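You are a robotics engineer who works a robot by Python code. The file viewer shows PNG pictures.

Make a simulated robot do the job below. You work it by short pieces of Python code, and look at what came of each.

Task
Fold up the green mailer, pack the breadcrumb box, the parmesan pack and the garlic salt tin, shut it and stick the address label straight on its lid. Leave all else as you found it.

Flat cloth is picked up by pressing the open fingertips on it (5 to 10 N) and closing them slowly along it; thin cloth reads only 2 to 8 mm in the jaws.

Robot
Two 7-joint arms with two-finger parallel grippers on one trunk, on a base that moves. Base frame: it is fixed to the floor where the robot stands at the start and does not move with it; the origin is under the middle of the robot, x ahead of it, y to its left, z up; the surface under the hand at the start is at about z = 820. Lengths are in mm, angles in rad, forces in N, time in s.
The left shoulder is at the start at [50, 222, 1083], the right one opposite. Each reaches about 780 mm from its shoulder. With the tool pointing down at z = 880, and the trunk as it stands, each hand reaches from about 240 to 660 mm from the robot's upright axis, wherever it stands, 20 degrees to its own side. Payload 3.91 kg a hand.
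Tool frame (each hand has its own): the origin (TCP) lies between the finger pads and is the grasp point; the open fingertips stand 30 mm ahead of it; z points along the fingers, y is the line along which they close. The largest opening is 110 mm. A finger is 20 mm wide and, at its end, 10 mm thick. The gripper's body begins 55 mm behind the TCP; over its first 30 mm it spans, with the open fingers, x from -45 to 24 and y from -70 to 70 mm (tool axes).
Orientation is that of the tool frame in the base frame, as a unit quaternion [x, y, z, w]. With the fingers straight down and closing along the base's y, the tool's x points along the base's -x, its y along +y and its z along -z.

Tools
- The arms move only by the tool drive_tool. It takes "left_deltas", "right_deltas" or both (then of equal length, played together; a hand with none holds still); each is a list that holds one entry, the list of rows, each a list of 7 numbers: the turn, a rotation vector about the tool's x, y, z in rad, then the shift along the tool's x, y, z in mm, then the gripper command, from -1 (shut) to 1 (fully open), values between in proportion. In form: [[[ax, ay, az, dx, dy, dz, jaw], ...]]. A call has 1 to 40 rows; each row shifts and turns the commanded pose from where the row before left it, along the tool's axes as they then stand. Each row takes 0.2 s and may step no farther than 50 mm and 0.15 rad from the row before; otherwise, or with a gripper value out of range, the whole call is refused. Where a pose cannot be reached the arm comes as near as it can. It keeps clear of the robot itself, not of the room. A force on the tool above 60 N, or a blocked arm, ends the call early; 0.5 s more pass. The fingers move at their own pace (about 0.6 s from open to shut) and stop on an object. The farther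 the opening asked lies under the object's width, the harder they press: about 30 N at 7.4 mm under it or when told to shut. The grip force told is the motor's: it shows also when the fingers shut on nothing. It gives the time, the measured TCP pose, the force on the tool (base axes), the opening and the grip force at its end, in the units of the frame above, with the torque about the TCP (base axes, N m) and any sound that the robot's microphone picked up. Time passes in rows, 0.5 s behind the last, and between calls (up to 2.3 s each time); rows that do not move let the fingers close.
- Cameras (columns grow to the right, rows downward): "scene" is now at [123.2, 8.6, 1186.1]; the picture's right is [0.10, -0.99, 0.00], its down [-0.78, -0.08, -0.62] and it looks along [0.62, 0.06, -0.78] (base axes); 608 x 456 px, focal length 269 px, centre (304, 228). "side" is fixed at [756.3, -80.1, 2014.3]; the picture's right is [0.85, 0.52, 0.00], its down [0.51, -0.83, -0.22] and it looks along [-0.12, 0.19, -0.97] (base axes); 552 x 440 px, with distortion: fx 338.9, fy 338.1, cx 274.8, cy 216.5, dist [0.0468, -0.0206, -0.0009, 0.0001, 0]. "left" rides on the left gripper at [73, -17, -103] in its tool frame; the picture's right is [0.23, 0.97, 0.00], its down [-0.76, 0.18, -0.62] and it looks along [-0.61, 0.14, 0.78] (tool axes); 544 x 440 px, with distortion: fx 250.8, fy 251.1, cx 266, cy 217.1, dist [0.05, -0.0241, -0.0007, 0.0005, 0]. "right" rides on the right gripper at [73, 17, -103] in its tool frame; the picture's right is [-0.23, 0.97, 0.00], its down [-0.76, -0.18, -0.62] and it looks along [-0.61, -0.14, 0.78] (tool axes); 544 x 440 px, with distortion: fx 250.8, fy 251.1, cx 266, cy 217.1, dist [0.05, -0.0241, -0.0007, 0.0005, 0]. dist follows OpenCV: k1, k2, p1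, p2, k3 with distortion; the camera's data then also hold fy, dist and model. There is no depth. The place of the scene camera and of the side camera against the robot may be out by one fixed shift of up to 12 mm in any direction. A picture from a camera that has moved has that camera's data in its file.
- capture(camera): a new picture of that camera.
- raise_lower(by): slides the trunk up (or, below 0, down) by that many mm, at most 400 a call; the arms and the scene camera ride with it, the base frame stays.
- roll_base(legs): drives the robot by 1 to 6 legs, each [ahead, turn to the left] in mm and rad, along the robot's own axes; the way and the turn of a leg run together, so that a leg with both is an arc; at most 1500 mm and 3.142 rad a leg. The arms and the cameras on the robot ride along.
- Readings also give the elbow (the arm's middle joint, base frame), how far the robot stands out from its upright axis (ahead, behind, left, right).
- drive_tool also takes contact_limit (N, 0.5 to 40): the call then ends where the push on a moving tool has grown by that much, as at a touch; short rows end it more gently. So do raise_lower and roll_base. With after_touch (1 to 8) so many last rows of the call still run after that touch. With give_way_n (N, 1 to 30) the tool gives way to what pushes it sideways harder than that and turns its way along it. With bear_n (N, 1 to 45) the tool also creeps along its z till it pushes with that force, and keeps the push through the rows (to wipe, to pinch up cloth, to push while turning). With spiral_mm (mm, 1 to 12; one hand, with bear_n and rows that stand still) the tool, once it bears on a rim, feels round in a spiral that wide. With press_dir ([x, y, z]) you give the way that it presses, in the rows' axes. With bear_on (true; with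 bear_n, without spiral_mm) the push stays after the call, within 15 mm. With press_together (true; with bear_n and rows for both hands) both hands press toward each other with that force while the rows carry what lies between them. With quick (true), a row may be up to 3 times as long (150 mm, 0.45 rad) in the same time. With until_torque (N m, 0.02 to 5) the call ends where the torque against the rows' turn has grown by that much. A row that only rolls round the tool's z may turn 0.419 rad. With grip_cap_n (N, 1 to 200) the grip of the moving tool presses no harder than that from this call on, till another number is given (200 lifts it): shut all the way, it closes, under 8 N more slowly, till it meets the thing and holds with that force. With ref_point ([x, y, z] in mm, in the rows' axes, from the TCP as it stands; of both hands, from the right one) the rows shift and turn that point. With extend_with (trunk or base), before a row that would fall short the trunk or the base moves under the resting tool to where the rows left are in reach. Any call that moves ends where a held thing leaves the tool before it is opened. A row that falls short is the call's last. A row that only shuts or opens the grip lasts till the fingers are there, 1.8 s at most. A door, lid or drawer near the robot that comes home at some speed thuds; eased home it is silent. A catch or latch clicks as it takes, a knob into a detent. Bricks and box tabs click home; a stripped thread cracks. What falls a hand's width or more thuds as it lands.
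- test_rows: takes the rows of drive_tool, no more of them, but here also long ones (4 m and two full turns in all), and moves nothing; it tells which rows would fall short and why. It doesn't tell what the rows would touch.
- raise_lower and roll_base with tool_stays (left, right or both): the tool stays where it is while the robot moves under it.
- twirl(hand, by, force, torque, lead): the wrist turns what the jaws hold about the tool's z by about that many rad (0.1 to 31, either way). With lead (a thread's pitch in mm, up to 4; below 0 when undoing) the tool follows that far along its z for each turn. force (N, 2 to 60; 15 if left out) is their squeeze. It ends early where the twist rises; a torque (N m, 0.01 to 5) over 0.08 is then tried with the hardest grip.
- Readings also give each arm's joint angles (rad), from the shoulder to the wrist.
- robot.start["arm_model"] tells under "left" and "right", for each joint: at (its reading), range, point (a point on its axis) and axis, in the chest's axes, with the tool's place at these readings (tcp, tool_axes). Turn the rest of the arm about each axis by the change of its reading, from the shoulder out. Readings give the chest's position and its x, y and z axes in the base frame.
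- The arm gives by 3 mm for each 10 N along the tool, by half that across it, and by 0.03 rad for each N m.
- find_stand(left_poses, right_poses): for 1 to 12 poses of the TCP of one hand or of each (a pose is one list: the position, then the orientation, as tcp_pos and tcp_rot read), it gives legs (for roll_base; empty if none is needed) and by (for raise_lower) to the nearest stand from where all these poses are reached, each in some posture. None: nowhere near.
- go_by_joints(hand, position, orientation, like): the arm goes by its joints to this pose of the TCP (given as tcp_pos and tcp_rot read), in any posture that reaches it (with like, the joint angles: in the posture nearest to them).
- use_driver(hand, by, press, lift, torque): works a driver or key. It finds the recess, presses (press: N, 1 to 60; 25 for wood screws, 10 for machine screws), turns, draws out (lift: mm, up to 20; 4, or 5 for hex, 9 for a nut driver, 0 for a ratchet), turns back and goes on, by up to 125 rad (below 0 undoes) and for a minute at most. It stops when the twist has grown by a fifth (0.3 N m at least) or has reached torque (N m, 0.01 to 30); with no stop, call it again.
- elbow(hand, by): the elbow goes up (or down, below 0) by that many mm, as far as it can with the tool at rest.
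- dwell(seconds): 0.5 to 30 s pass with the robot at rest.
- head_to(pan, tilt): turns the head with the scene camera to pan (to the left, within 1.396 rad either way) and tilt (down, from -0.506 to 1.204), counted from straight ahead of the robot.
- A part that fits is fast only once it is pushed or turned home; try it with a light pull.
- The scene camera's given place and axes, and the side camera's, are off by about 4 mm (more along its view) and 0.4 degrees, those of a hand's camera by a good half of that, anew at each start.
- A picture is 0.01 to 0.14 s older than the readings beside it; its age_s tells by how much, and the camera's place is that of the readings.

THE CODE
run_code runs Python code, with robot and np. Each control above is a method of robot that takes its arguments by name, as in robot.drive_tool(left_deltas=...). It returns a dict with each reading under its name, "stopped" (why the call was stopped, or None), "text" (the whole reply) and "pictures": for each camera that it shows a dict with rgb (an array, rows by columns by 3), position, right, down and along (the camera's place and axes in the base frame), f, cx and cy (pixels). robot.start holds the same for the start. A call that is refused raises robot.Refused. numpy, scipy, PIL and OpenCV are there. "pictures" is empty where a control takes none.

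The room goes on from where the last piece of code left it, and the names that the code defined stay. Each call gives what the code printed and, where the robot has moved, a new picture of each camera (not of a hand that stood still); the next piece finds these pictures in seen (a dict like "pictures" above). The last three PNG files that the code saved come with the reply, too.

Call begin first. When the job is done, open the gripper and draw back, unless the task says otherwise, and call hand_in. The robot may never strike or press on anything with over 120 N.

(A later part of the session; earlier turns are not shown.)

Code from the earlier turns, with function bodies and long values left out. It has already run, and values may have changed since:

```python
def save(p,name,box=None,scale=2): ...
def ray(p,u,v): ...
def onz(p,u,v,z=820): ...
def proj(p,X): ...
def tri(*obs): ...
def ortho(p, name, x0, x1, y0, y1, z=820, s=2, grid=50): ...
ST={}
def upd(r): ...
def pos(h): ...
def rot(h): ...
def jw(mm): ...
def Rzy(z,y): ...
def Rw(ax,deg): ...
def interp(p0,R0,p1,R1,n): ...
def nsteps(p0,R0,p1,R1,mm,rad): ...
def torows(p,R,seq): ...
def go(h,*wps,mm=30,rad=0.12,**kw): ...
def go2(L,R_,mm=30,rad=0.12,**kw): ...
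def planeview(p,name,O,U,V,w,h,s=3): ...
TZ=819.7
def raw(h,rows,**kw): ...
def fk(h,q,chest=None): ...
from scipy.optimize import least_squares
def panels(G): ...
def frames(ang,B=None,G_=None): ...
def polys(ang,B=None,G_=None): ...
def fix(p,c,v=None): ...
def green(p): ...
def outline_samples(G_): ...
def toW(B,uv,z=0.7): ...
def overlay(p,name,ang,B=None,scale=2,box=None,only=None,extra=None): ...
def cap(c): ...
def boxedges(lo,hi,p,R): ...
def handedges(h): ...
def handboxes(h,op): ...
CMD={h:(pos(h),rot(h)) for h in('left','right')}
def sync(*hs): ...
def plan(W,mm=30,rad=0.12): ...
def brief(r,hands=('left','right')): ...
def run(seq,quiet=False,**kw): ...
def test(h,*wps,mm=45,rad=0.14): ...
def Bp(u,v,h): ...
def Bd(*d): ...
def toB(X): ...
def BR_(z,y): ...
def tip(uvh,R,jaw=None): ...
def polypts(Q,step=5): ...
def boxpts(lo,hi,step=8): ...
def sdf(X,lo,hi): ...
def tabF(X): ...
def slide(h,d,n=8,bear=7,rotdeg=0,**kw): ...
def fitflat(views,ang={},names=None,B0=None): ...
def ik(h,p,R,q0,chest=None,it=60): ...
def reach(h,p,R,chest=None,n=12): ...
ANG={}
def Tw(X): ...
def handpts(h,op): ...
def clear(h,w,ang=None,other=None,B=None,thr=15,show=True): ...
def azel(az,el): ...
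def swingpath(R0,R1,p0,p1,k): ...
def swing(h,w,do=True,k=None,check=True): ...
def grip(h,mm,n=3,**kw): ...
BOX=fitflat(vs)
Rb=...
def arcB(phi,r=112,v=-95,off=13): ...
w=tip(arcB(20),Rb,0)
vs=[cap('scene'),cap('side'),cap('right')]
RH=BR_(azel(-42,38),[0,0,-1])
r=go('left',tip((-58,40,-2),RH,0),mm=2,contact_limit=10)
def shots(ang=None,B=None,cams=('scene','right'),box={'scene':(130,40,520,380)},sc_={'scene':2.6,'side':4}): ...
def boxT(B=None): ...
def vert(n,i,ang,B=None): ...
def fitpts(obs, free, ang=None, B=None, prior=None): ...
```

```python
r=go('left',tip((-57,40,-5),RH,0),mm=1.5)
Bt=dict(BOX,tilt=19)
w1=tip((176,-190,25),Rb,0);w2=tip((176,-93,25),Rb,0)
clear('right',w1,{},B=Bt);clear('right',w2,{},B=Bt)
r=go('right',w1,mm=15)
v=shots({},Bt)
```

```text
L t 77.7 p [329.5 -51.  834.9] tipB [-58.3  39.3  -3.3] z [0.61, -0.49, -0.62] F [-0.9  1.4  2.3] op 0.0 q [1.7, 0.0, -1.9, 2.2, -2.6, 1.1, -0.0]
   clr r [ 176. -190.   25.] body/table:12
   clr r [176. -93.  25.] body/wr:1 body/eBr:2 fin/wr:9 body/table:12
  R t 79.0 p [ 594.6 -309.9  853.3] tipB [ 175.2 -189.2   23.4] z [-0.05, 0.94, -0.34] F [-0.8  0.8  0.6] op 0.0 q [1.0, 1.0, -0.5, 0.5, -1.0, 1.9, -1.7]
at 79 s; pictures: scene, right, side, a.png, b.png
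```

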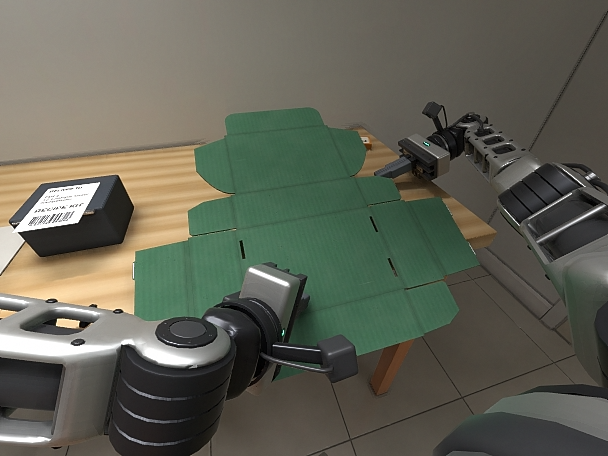

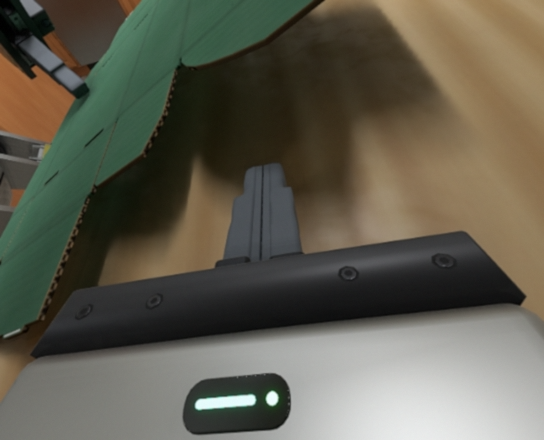

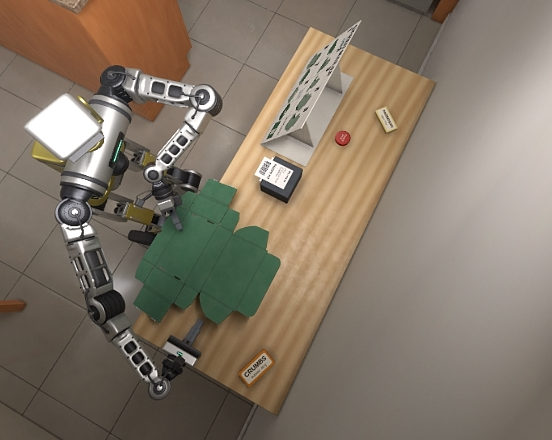

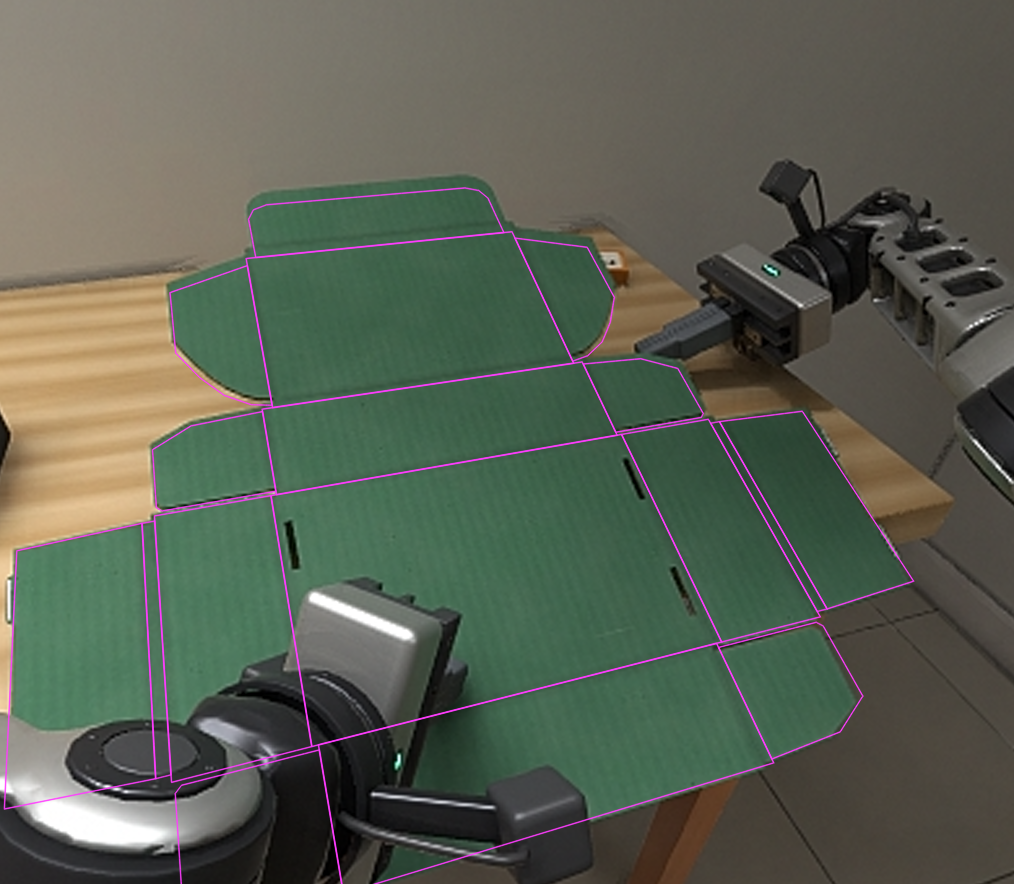

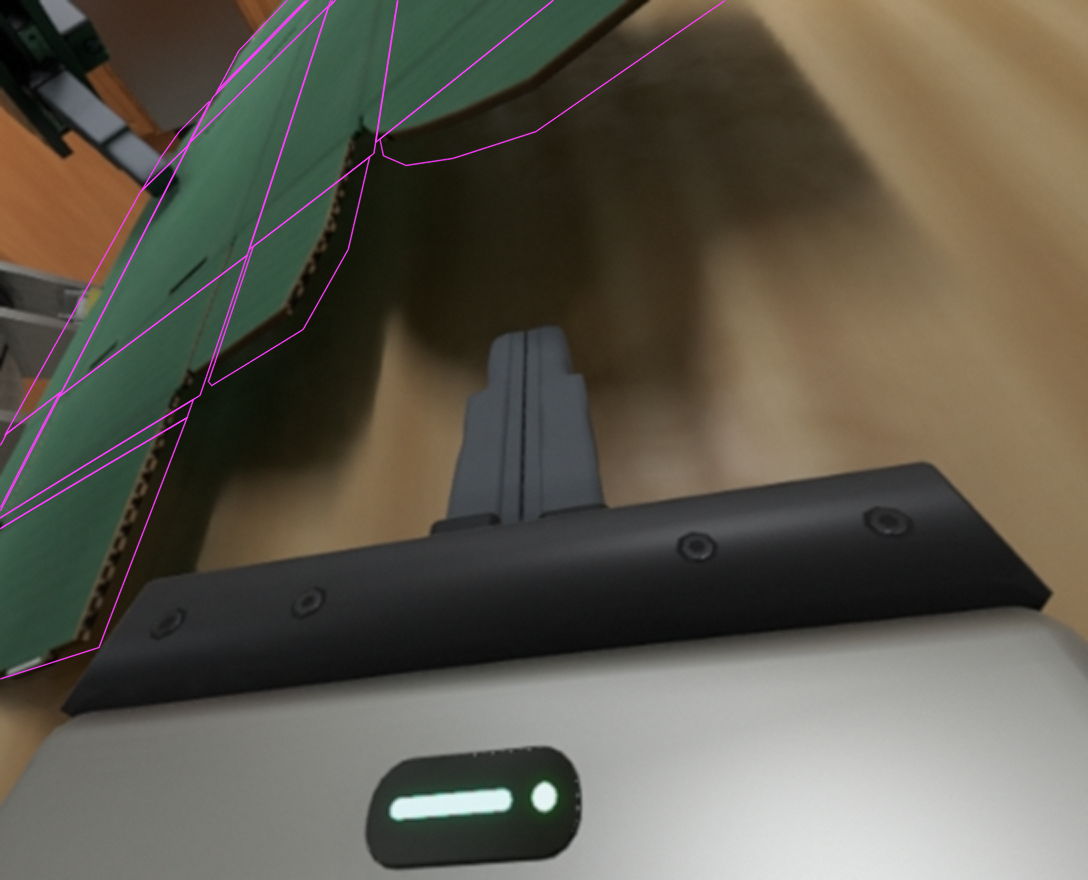

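```python
def Bp(u,v,h): return np.array([BOX['x'],BOX['y'],TZ+h])+Rw('z',BOX['th'])@np.array([u,v,0.])
def Bd(*d): return Rw('z',BOX['th'])@np.array(d,float)
def toB(X): return Rw('z',BOX['th']).T@(np.array(X)-[BOX['x'],BOX['y'],TZ])
w2=tip((196,-108,25),Rb,0);clear('right',w2,{},B=dict(BOX,tilt=20.5))
r=go('right',tip((196,-190,25),Rb,0),w2,mm=12)
def down(h): return (CMD[h][1].T@np.array([0,0,-1.])).tolist()
r=go('left',tip((-50,40,3),RH,0),mm=2)
r=go('left',tip((-15,45,12.5),RH,0),mm=3,bear_n=2.5,press_dir=down('left'))
v=shots({},dict(BOX,tilt=15))
```

```text
clr r [ 196. -108.   25.] body/table:12
  >> right hand out of reach, approached as far as the arm can: row 2 (row 2: joint 6 at its end (1 is at the shoulder); short by 6.0 mm and 0.0 rad)
  R t 79.8 p [ 607.9 -308.9  854.3] tipB [ 188.6 -188.9   24.4] z [-0.05, 0.94, -0.34] F [-0.2 -0.4  0.2] op 0.0 q [1.3, 0.9, -0.7, 0.1, -1.1, 2.0, -1.9]
   off target right [ -3.1 -81.1  -0.7] deg 0.2
  L t 81.4 p [337.4 -50.7 842.1] tipB [-50.4  39.1   3.9] z [0.61, -0.5, -0.62] F [-3.1  0.6  2.2] op 0.0 q [1.7, 0.1, -1.8, 2.2, -2.6, 1.0, -0.1]
  L t 84.3 p [372.6 -43.1 848.3] tipB [-14.8  44.9  10.1] z [0.61, -0.5, -0.62] F [-0.6  0.4  0.5] op 0.0 q [1.7, 0.1, -1.8, 2.1, -2.5, 0.9, -0.1]
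at 84 s; pictures: scene, right, left, side, a.png, b.png
```

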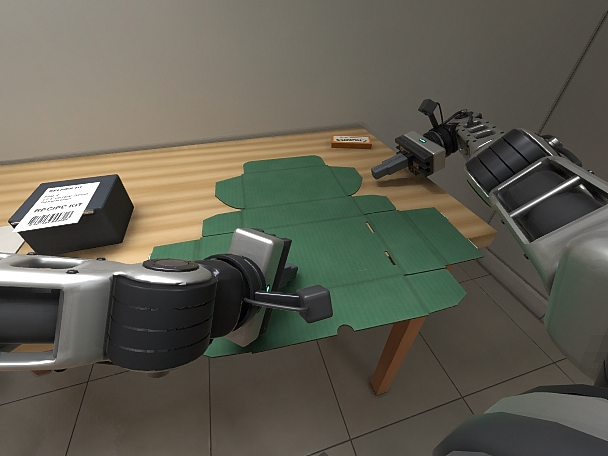

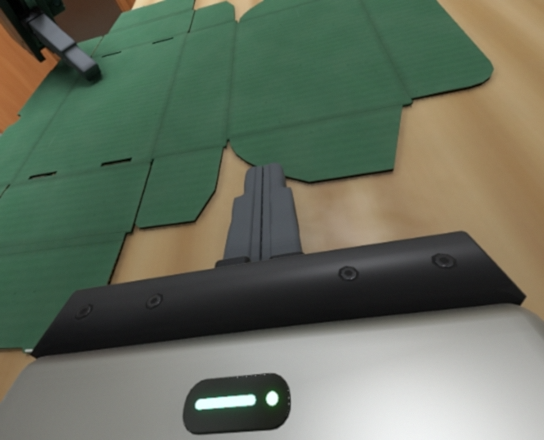

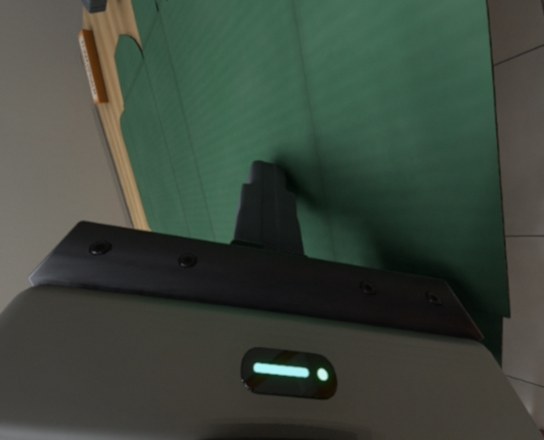

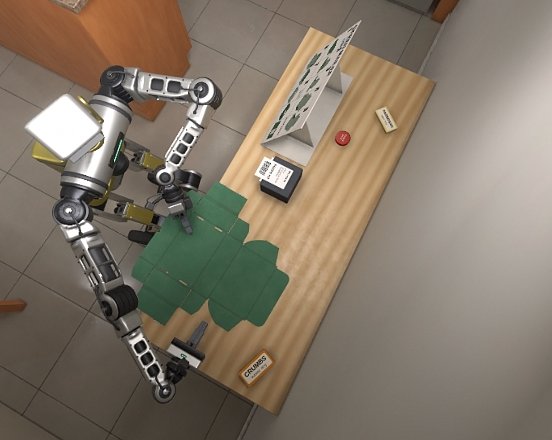

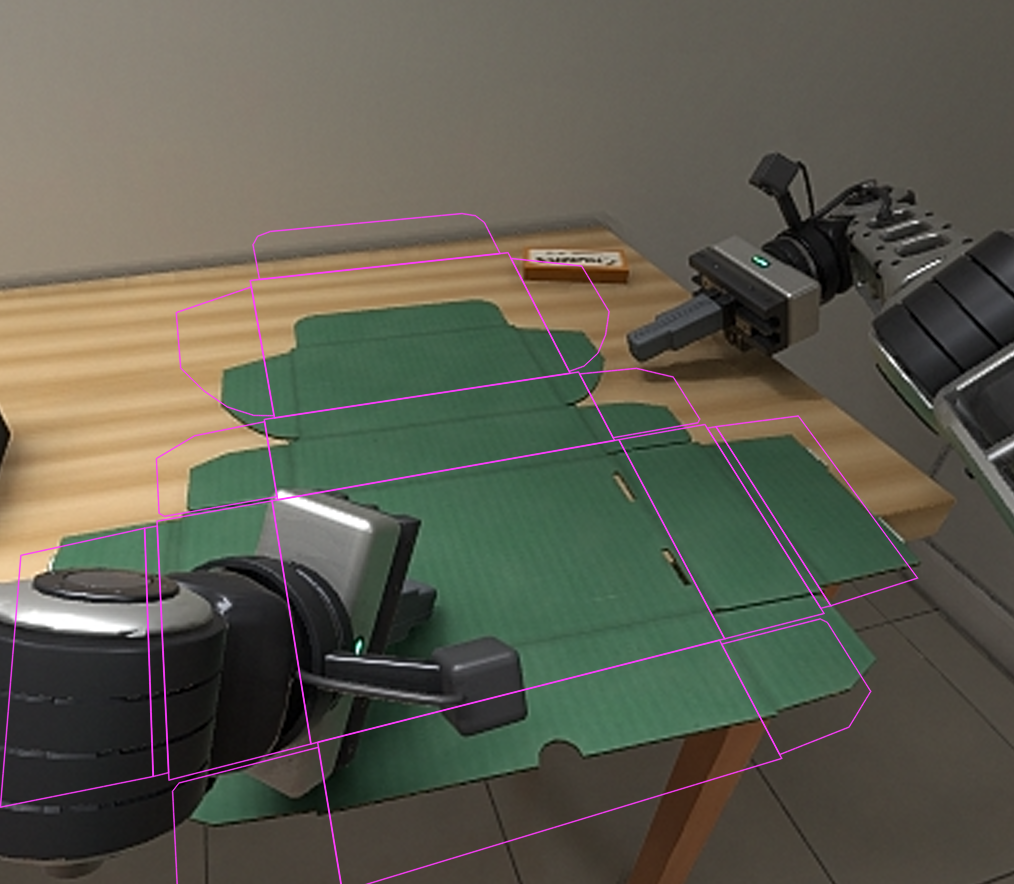

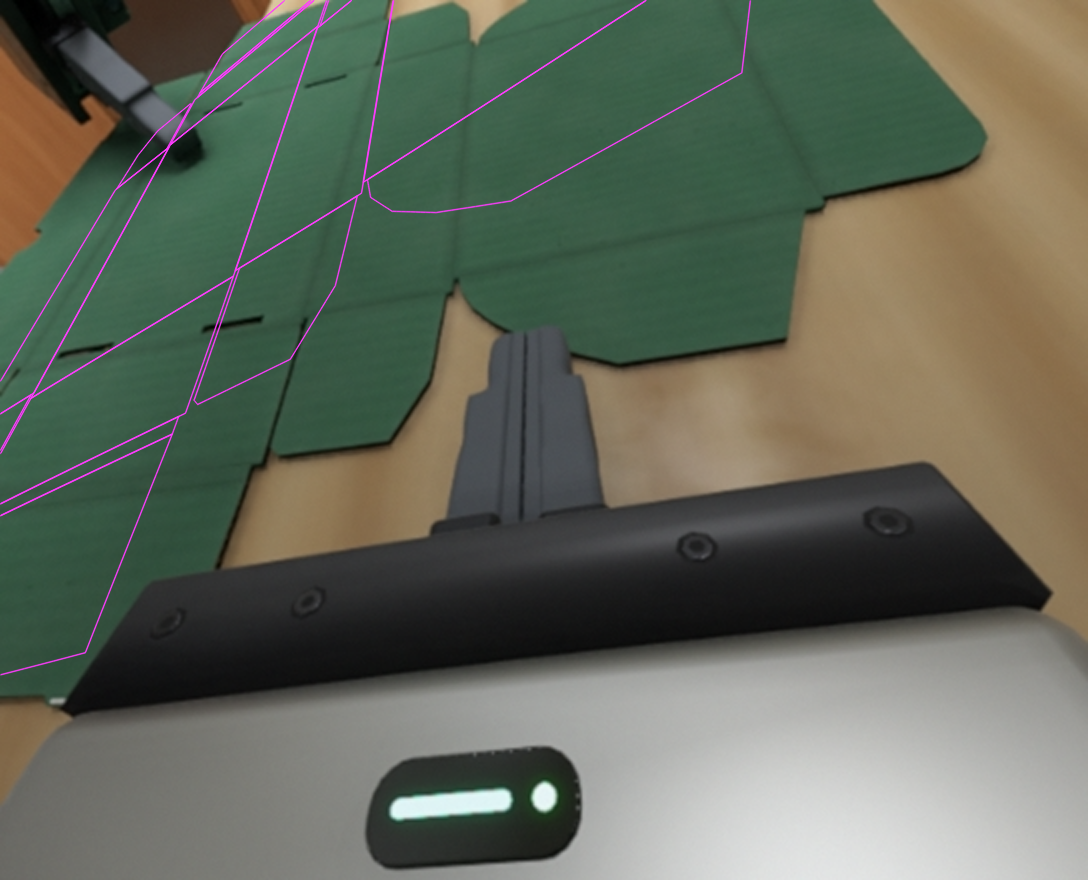

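```python
_run=run
def run(seq,quiet=False,ok=False,**kw):
    r=_run(seq,quiet,**kw)
    if r['bad'] and not ok: raise RuntimeError('move ended early')
    return r
BOX['x']+=18
vs=[cap('scene'),cap('side')]
BOX=fitflat(vs);BOX=fitflat(vs);print(tabF([BOX['x'],BOX['y'],0]),toB(pos('left')+30*rot('left')[:,2]))
Rb2=BR_(azel(75,20),[1,0,0])
if Rb2[2,0]<0: Rb2=BR_(azel(75,20),[-1,0,0])
test('right',tip((185,-195,25),Rb2,0),tip((190,-108,25),Rb2,0))
overlay(vs[0],'a.png',{},scale=2.6,box=(130,40,520,380));
```

```text
166 0.13336793901457855 {'x': 427.26241500160654, 'y': -105.20765002457253, 'th': -0.4933360587209783}
166 0.13191142289376306 {'x': 427.27307676987954, 'y': -105.20875654190664, 'th': -0.49858026504419306}
[[-57.8  -3.3   0. ]] [-36.7  46.9  10.1]
test right 5 : every row is in reach
at 84 s; pictures: scene, side, a.png
```

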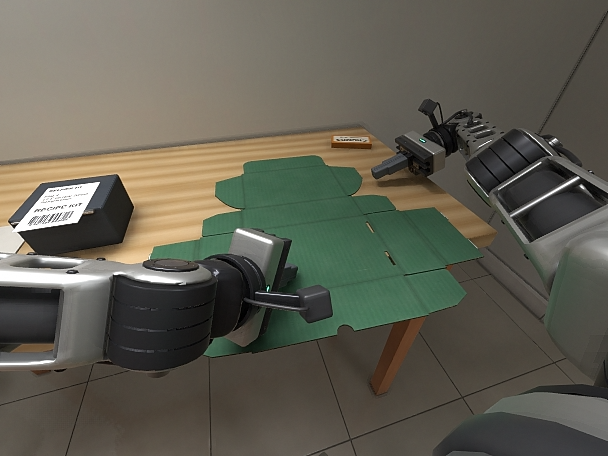

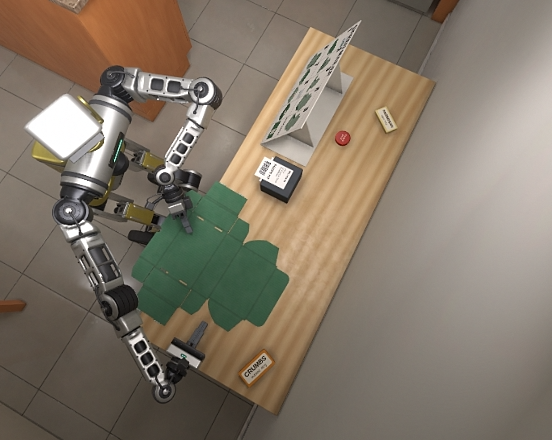

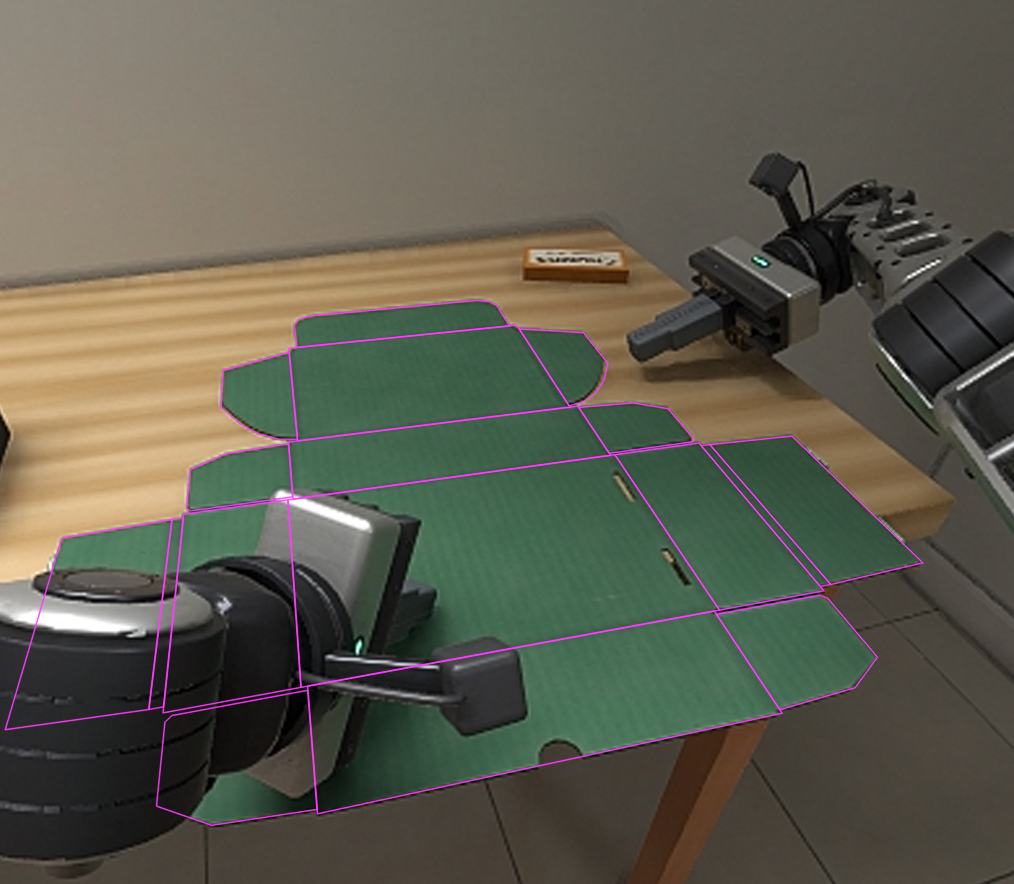

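```python
def press(h,n=10,rows=5,**kw): return go(h,*[(None,None)]*rows,bear_n=n,press_dir=down(h),**kw)
go('right',tip((175,-215,40),Rb2,0))
go('left',tip((-36,47,20),RH,0),tip((10,60,20),RH,0),tip((10,60,14),RH,0))
press('left',5)
p0=pos('left')
go('left',(CMD['left'][0]+Bd(-22,0,0),None),(None,None),mm=3,bear_n=5,press_dir=down('left'))
go('left',(pos('left')+[0,0,12],None))
BOX['x']-=15
vs=[cap('scene'),cap('side')]
BOX=fitflat(vs);BOX=fitflat(vs);print(tabF([BOX['x'],BOX['y'],0]))
overlay(vs[0],'a.png',{},scale=2.6,box=(130,40,520,380));
```

```text
R t 85.7 p [ 594.8 -347.7  871.5] tipB [ 176.9 -213.9   41.4] z [0.25, 0.9, -0.35] F [ 0.  -0.1 -0.9] op 0.0 q [0.5, 1.3, -0.4, 0.9, -0.6, 1.5, -1.7]
   off target right [1.9 1.2 1.5] deg 0.4
  L t 86.7 p [421.  -32.1 854.3] tipB [11.5 58.3 16.1] z [0.61, -0.5, -0.62] F [-0.4 -0.4 -0.1] op 0.0 q [1.7, 0.1, -1.9, 1.9, -2.4, 0.8, -0.3]
   off target left [ 1.6 -1.7  2.1] deg 0.2
  L t 87.9 p [419.5 -31.  847.8] tipB [10.2 59.4  9.8] z [0.62, -0.5, -0.61] F [-0.4 -0.1  5.6] op 0.0 q [1.7, 0.1, -1.9, 1.9, -2.5, 0.8, -0.3]
   off target left [ 0.1 -0.6 -4.4] deg 0.5
  L t 90.0 p [399.6 -30.5 848.8] tipB [-9.6 59.8 10.8] z [0.62, -0.49, -0.61] F [1.8 0.2 3.1] op 0.0 q [1.7, 0.1, -1.8, 2.0, -2.5, 0.8, -0.2]
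  L t 90.7 p [396.6 -31.2 857.3] tipB [-12.8  59.   19.2] z [0.61, -0.5, -0.61] F [-0.4  0.   0.7] op 0.0 q [1.7, 0.1, -1.8, 2.0, -2.5, 0.8, -0.2]
   off target left [-3.  -0.7 -3.5] deg 0.5
165 0.14475949717051667 {'x': 412.46960211663793, 'y': -105.40572397170448, 'th': 0.6569469183345343}
165 0.14369433207319982 {'x': 412.468387152348, 'y': -105.4048465446121, 'th': 0.6576601259787261}
[[-72.6  -2.7   0. ]]
at 91 s; pictures: scene, right, left, side, a.png
```

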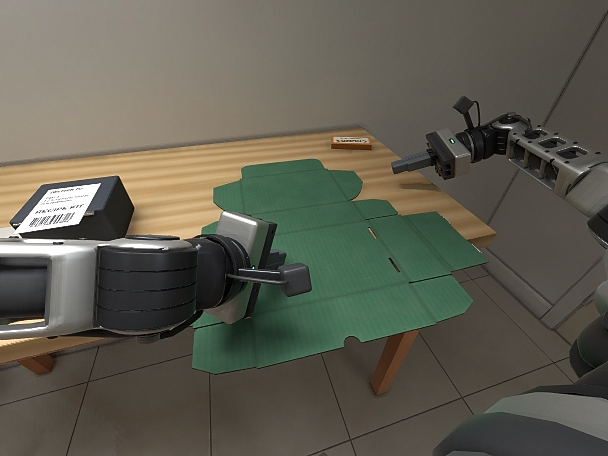

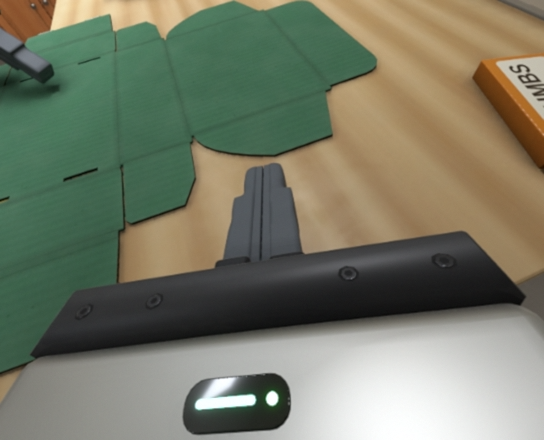

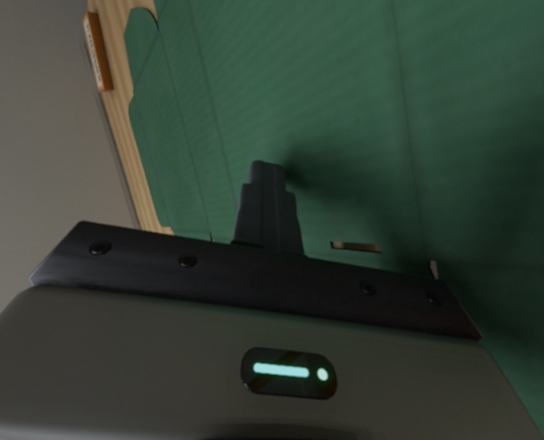

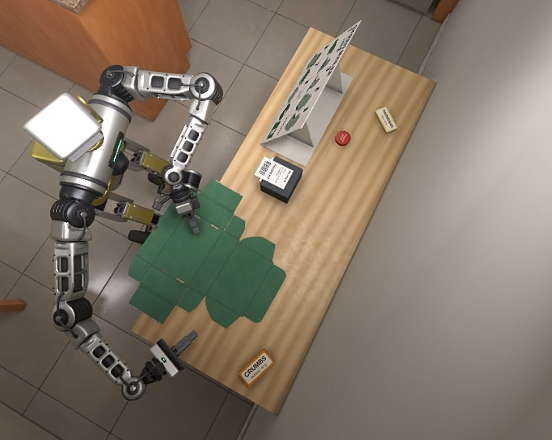

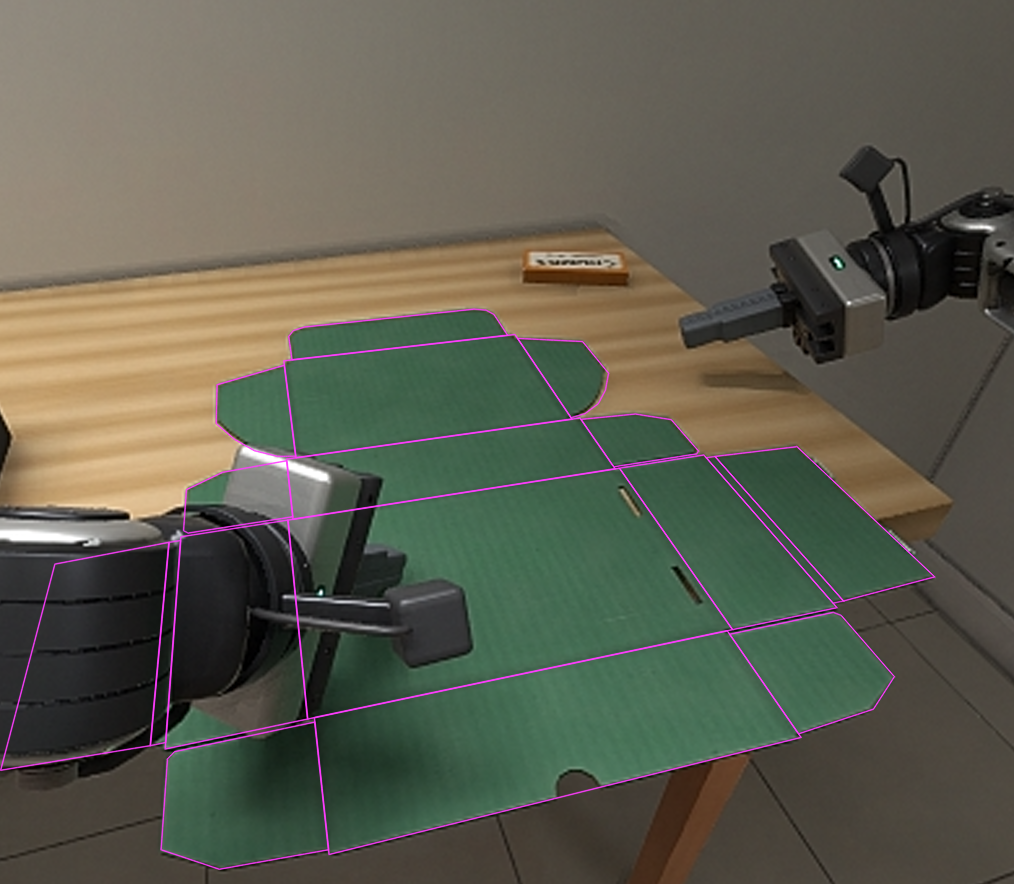

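```python
def fine(h,w=None):
    w=w or CMD[h];tp,tR=np.array(w[0]),w[1]
    run(plan({h:[(None,None)]*2}),quiet=True);sync(h)
    return go(h,(tp,tR),(None,None))
RH=BR_(azel(-40,38),[0,0,-1]);Rb2=BR_(azel(77,20),[-1,0,0])
if Rb2[2,0]<0: Rb2=BR_(azel(77,20),[1,0,0])
go('left',tip((-59,10,20),RH,0));fine('left')
go('right',tip((178,-200,25),Rb2,0));fine('right')
test('right',tip((192,-110,25),Rb2,0))
r=go('left',tip((-58,10,-4),RH,0),mm=2,contact_limit=10)
Bt=dict(BOX,tilt=20,piv=-27)
clear('right',tip((192,-110,25),Rb2,0),{},B=Bt)
v=shots({},Bt)
```

```text
L t 91.7 p [332.7 -81.4 856.5] tipB [-61.5   9.8  18.2] z [0.61, -0.5, -0.62] F [ 0.  -0.5  0.2] op 0.0 q [1.7, -0.0, -1.8, 2.1, -2.5, 1.1, -0.1]
   off target left [-2.4 -0.3 -1.7] deg 0.4
   off target left [-2.3 -0.3 -1.6] deg 0.4
  L t 92.7 p [335.7 -82.4 856.7] tipB [-58.6   8.5  18.4] z [0.6, -0.51, -0.62] F [-0.3  0.8  0.1] op 0.0 q [1.7, -0.0, -1.8, 2.1, -2.5, 1.1, -0.1]
  R t 93.7 p [ 588.2 -329.7  855.1] tipB [ 179.4 -198.8   25. ] z [0.2, 0.92, -0.35] F [ 0.6 -0.7 -0.5] op 0.0 q [0.5, 1.3, -0.4, 1.0, -0.6, 1.5, -1.7]
  R t 95.0 p [ 585.5 -331.8  853.2] tipB [ 177.  -200.9   23.3] z [0.21, 0.92, -0.34] F [ 0.9 -0.2 -0.2] op 0.0 q [0.5, 1.3, -0.4, 1.0, -0.6, 1.5, -1.7]
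test right 3 : every row is in reach
  L t 98.0 p [336.9 -81.  835.7] tipB [-57.3   9.9  -2.4] z [0.61, -0.5, -0.61] F [-0.7  0.7  2.8] op 0.0 q [1.6, -0.1, -1.8, 2.1, -2.6, 1.1, -0.1]
   clr r [ 192. -110.   25.] body/eBr:3 body/table:8 tip/table:15
at 98 s; pictures: scene, right, left, side, a.png, b.png
```

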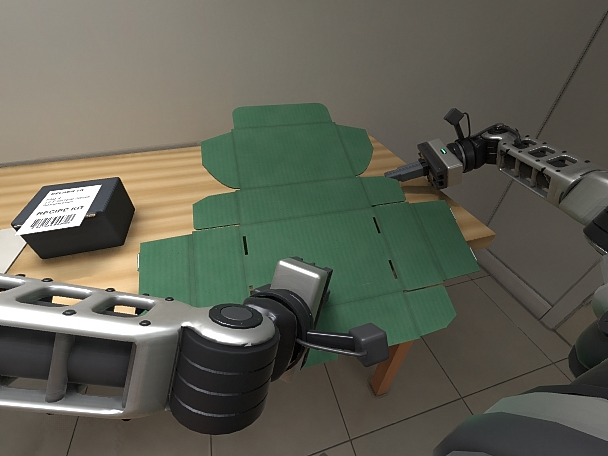

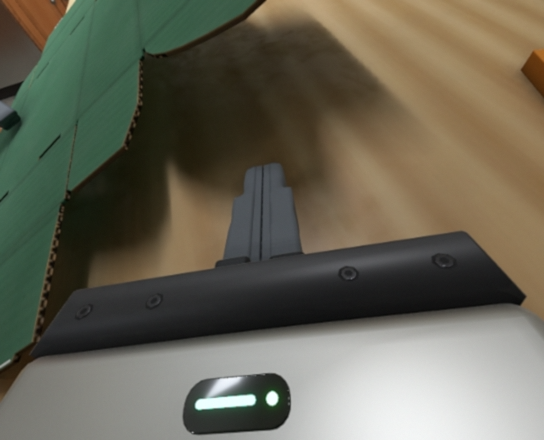

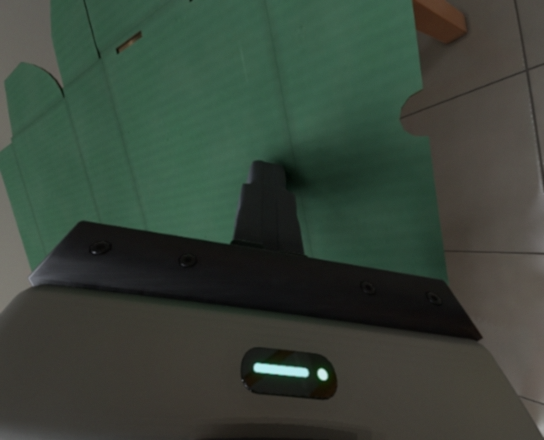

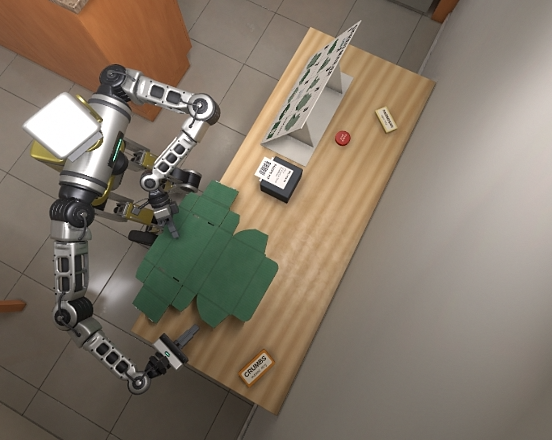

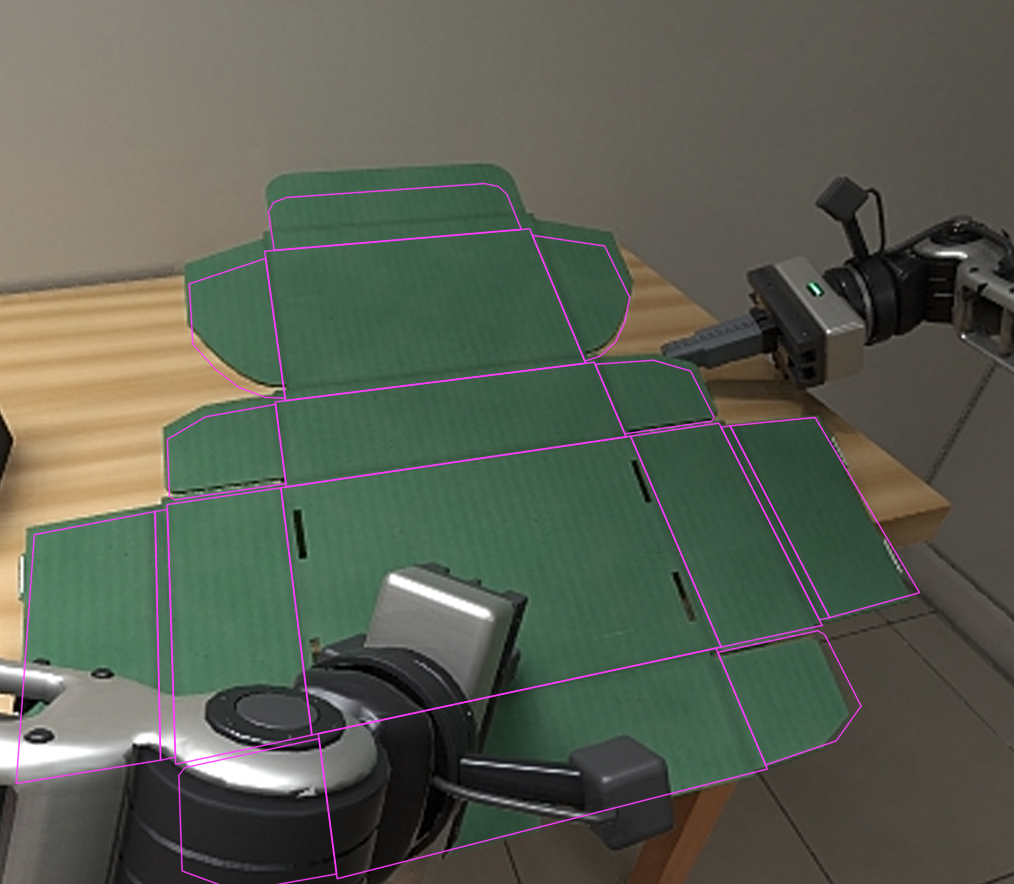

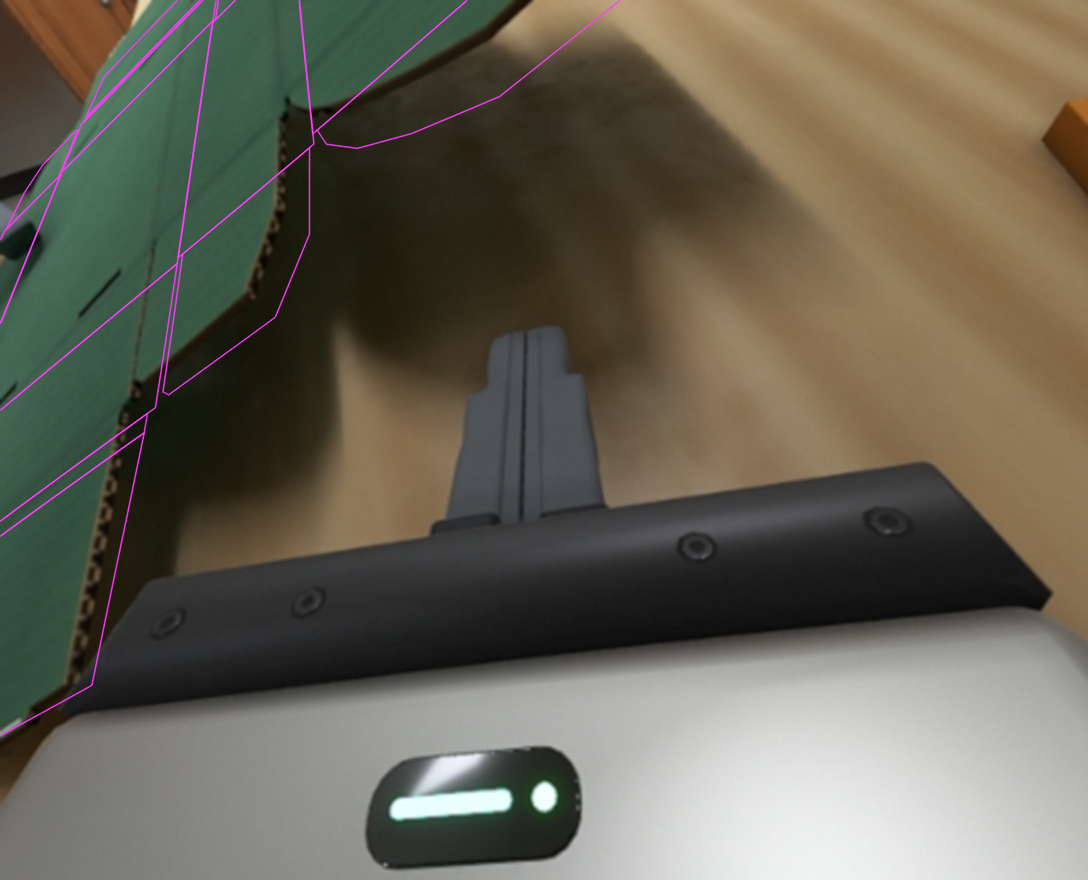

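```python
go('right',tip((194,-112,25),Rb2,0),mm=12)
go('left',tip((-58,10,4),RH,0),mm=1.5)
v=shots({},dict(BOX,tilt=15,piv=-27))
```

```text
R t 99.9 p [ 602.1 -243.3  853.6] tipB [ 194.6 -112.6   23.7] z [0.21, 0.92, -0.34] F [-0.4  0.7 -0.8] op 0.0 q [0.5, 1.2, -0.4, 1.2, -0.7, 1.2, -1.5]
  L t 101.4 p [336.9 -82.2 841.2] tipB [-57.3   8.8   2.9] z [0.6, -0.5, -0.62] F [-1.1 -0.4 -0.7] op 0.0 q [1.6, -0.0, -1.8, 2.1, -2.6, 1.1, -0.1]
at 101 s; pictures: scene, right, left, side, a.png, b.png
```

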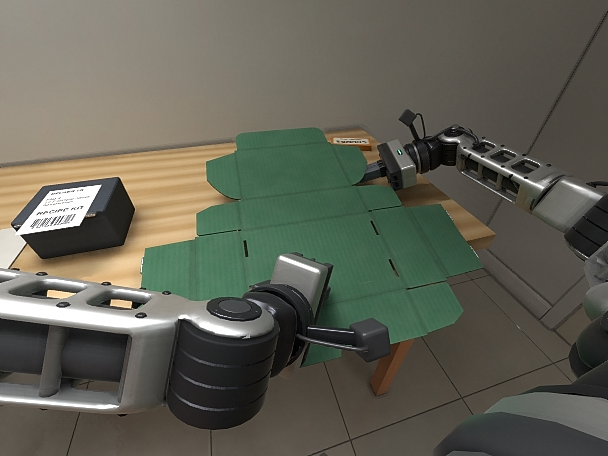

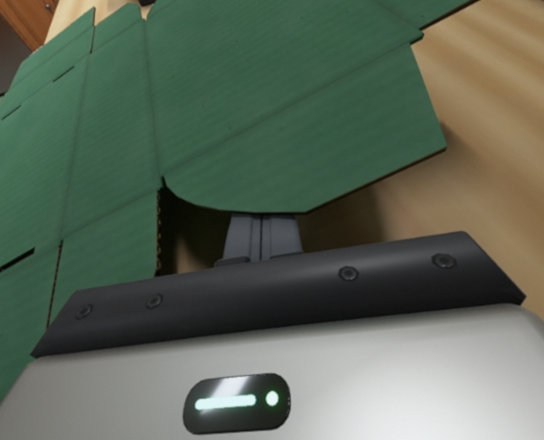

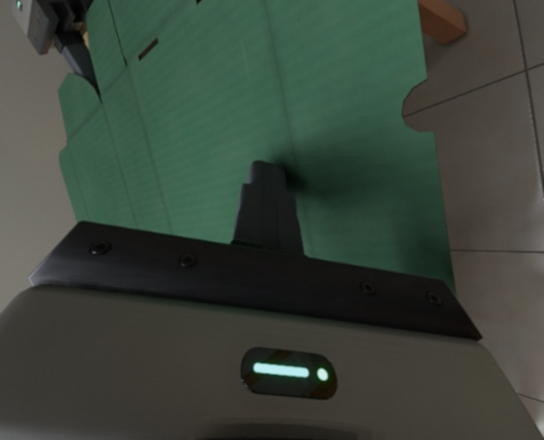

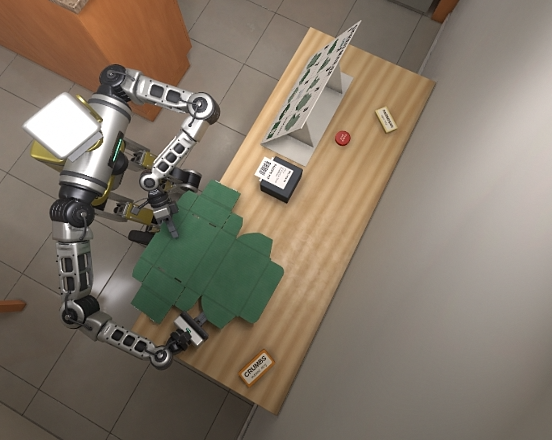

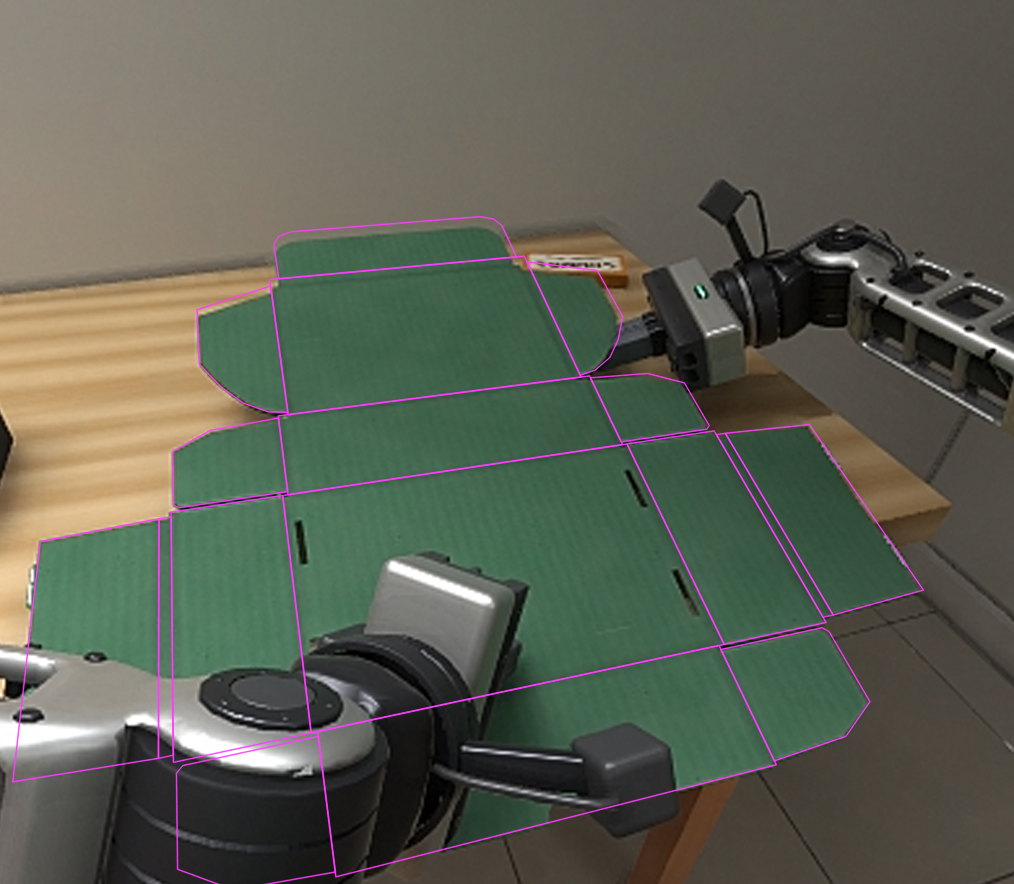

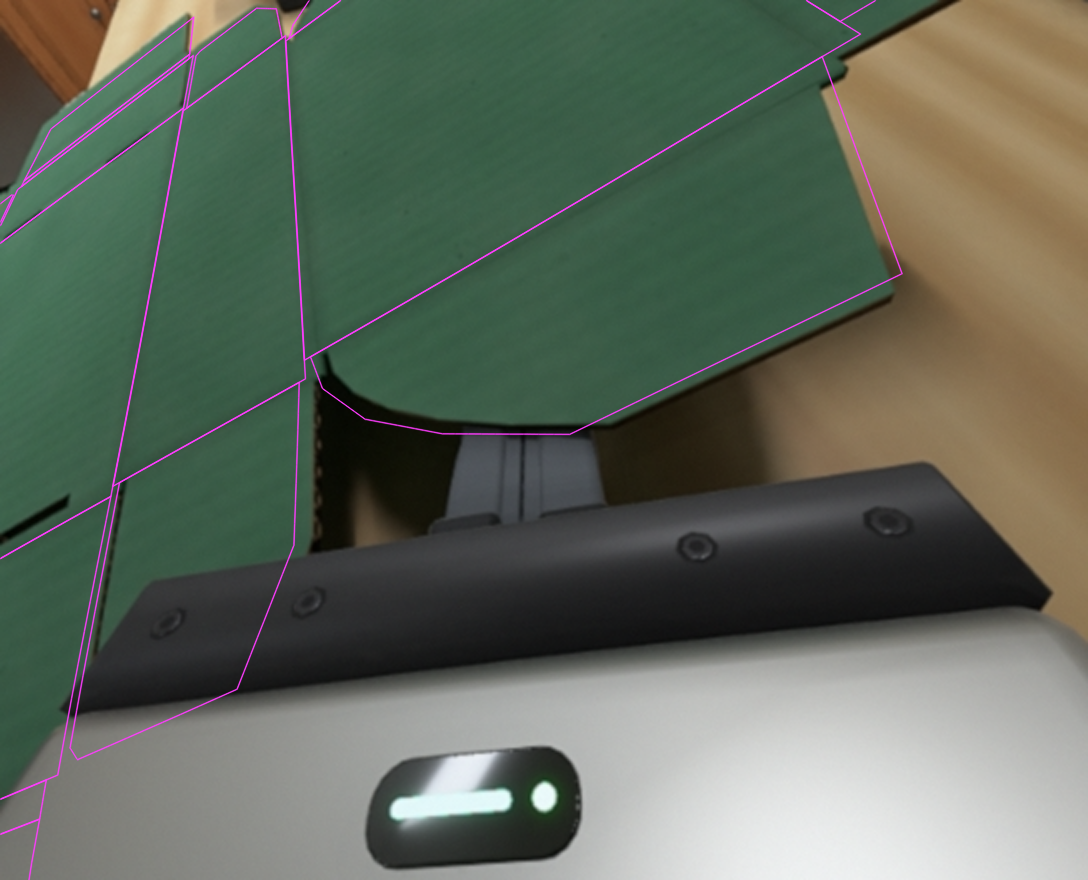

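```python
go('left',tip((-58,10,6),RH,0),tip((38,15,32),RH,0),mm=12)
r=go('left',tip((38,15,10),RH,0),mm=2,contact_limit=14,ok=True)
r=press('left',14,bear_on=True);brief(r,['right'])
v=shots({'B':26})
```

```text
L t 103.9 p [433.3 -75.3 871.6] tipB [39.2 14.6 33.4] z [0.61, -0.5, -0.62] F [0.6 0.4 0.9] op 0.0 q [1.7, -0.0, -1.8, 1.8, -2.3, 0.8, -0.3]
  L t 106.4 p [434.  -76.1 851. ] tipB [40.1 13.7 13.1] z [0.61, -0.5, -0.61] F [ 2.6 -0.9  6.1] op 0.0 q [1.7, -0.0, -1.8, 1.8, -2.4, 0.8, -0.3]
   off target left [ 2.  -1.1  2.8] deg 0.6
  L t 107.6 p [434.3 -75.2 846.2] tipB [40.5 14.5  8.4] z [0.62, -0.51, -0.6] F [-0.5 -0.4 12. ] op 0.0 q [1.7, -0.0, -1.8, 1.8, -2.4, 0.8, -0.3]
   off target left [ 2.3 -0.2 -2. ] deg 0.9
  R t 107.6 p [ 600.7 -243.5  854.8] tipB [ 193.2 -112.8   25. ] z [0.21, 0.92, -0.34] F [-0.7  0.  -3.7] op 0.0 q [0.5, 1.2, -0.4, 1.2, -0.7, 1.2, -1.5]
at 108 s; pictures: scene, left, side, a.png, b.png
```

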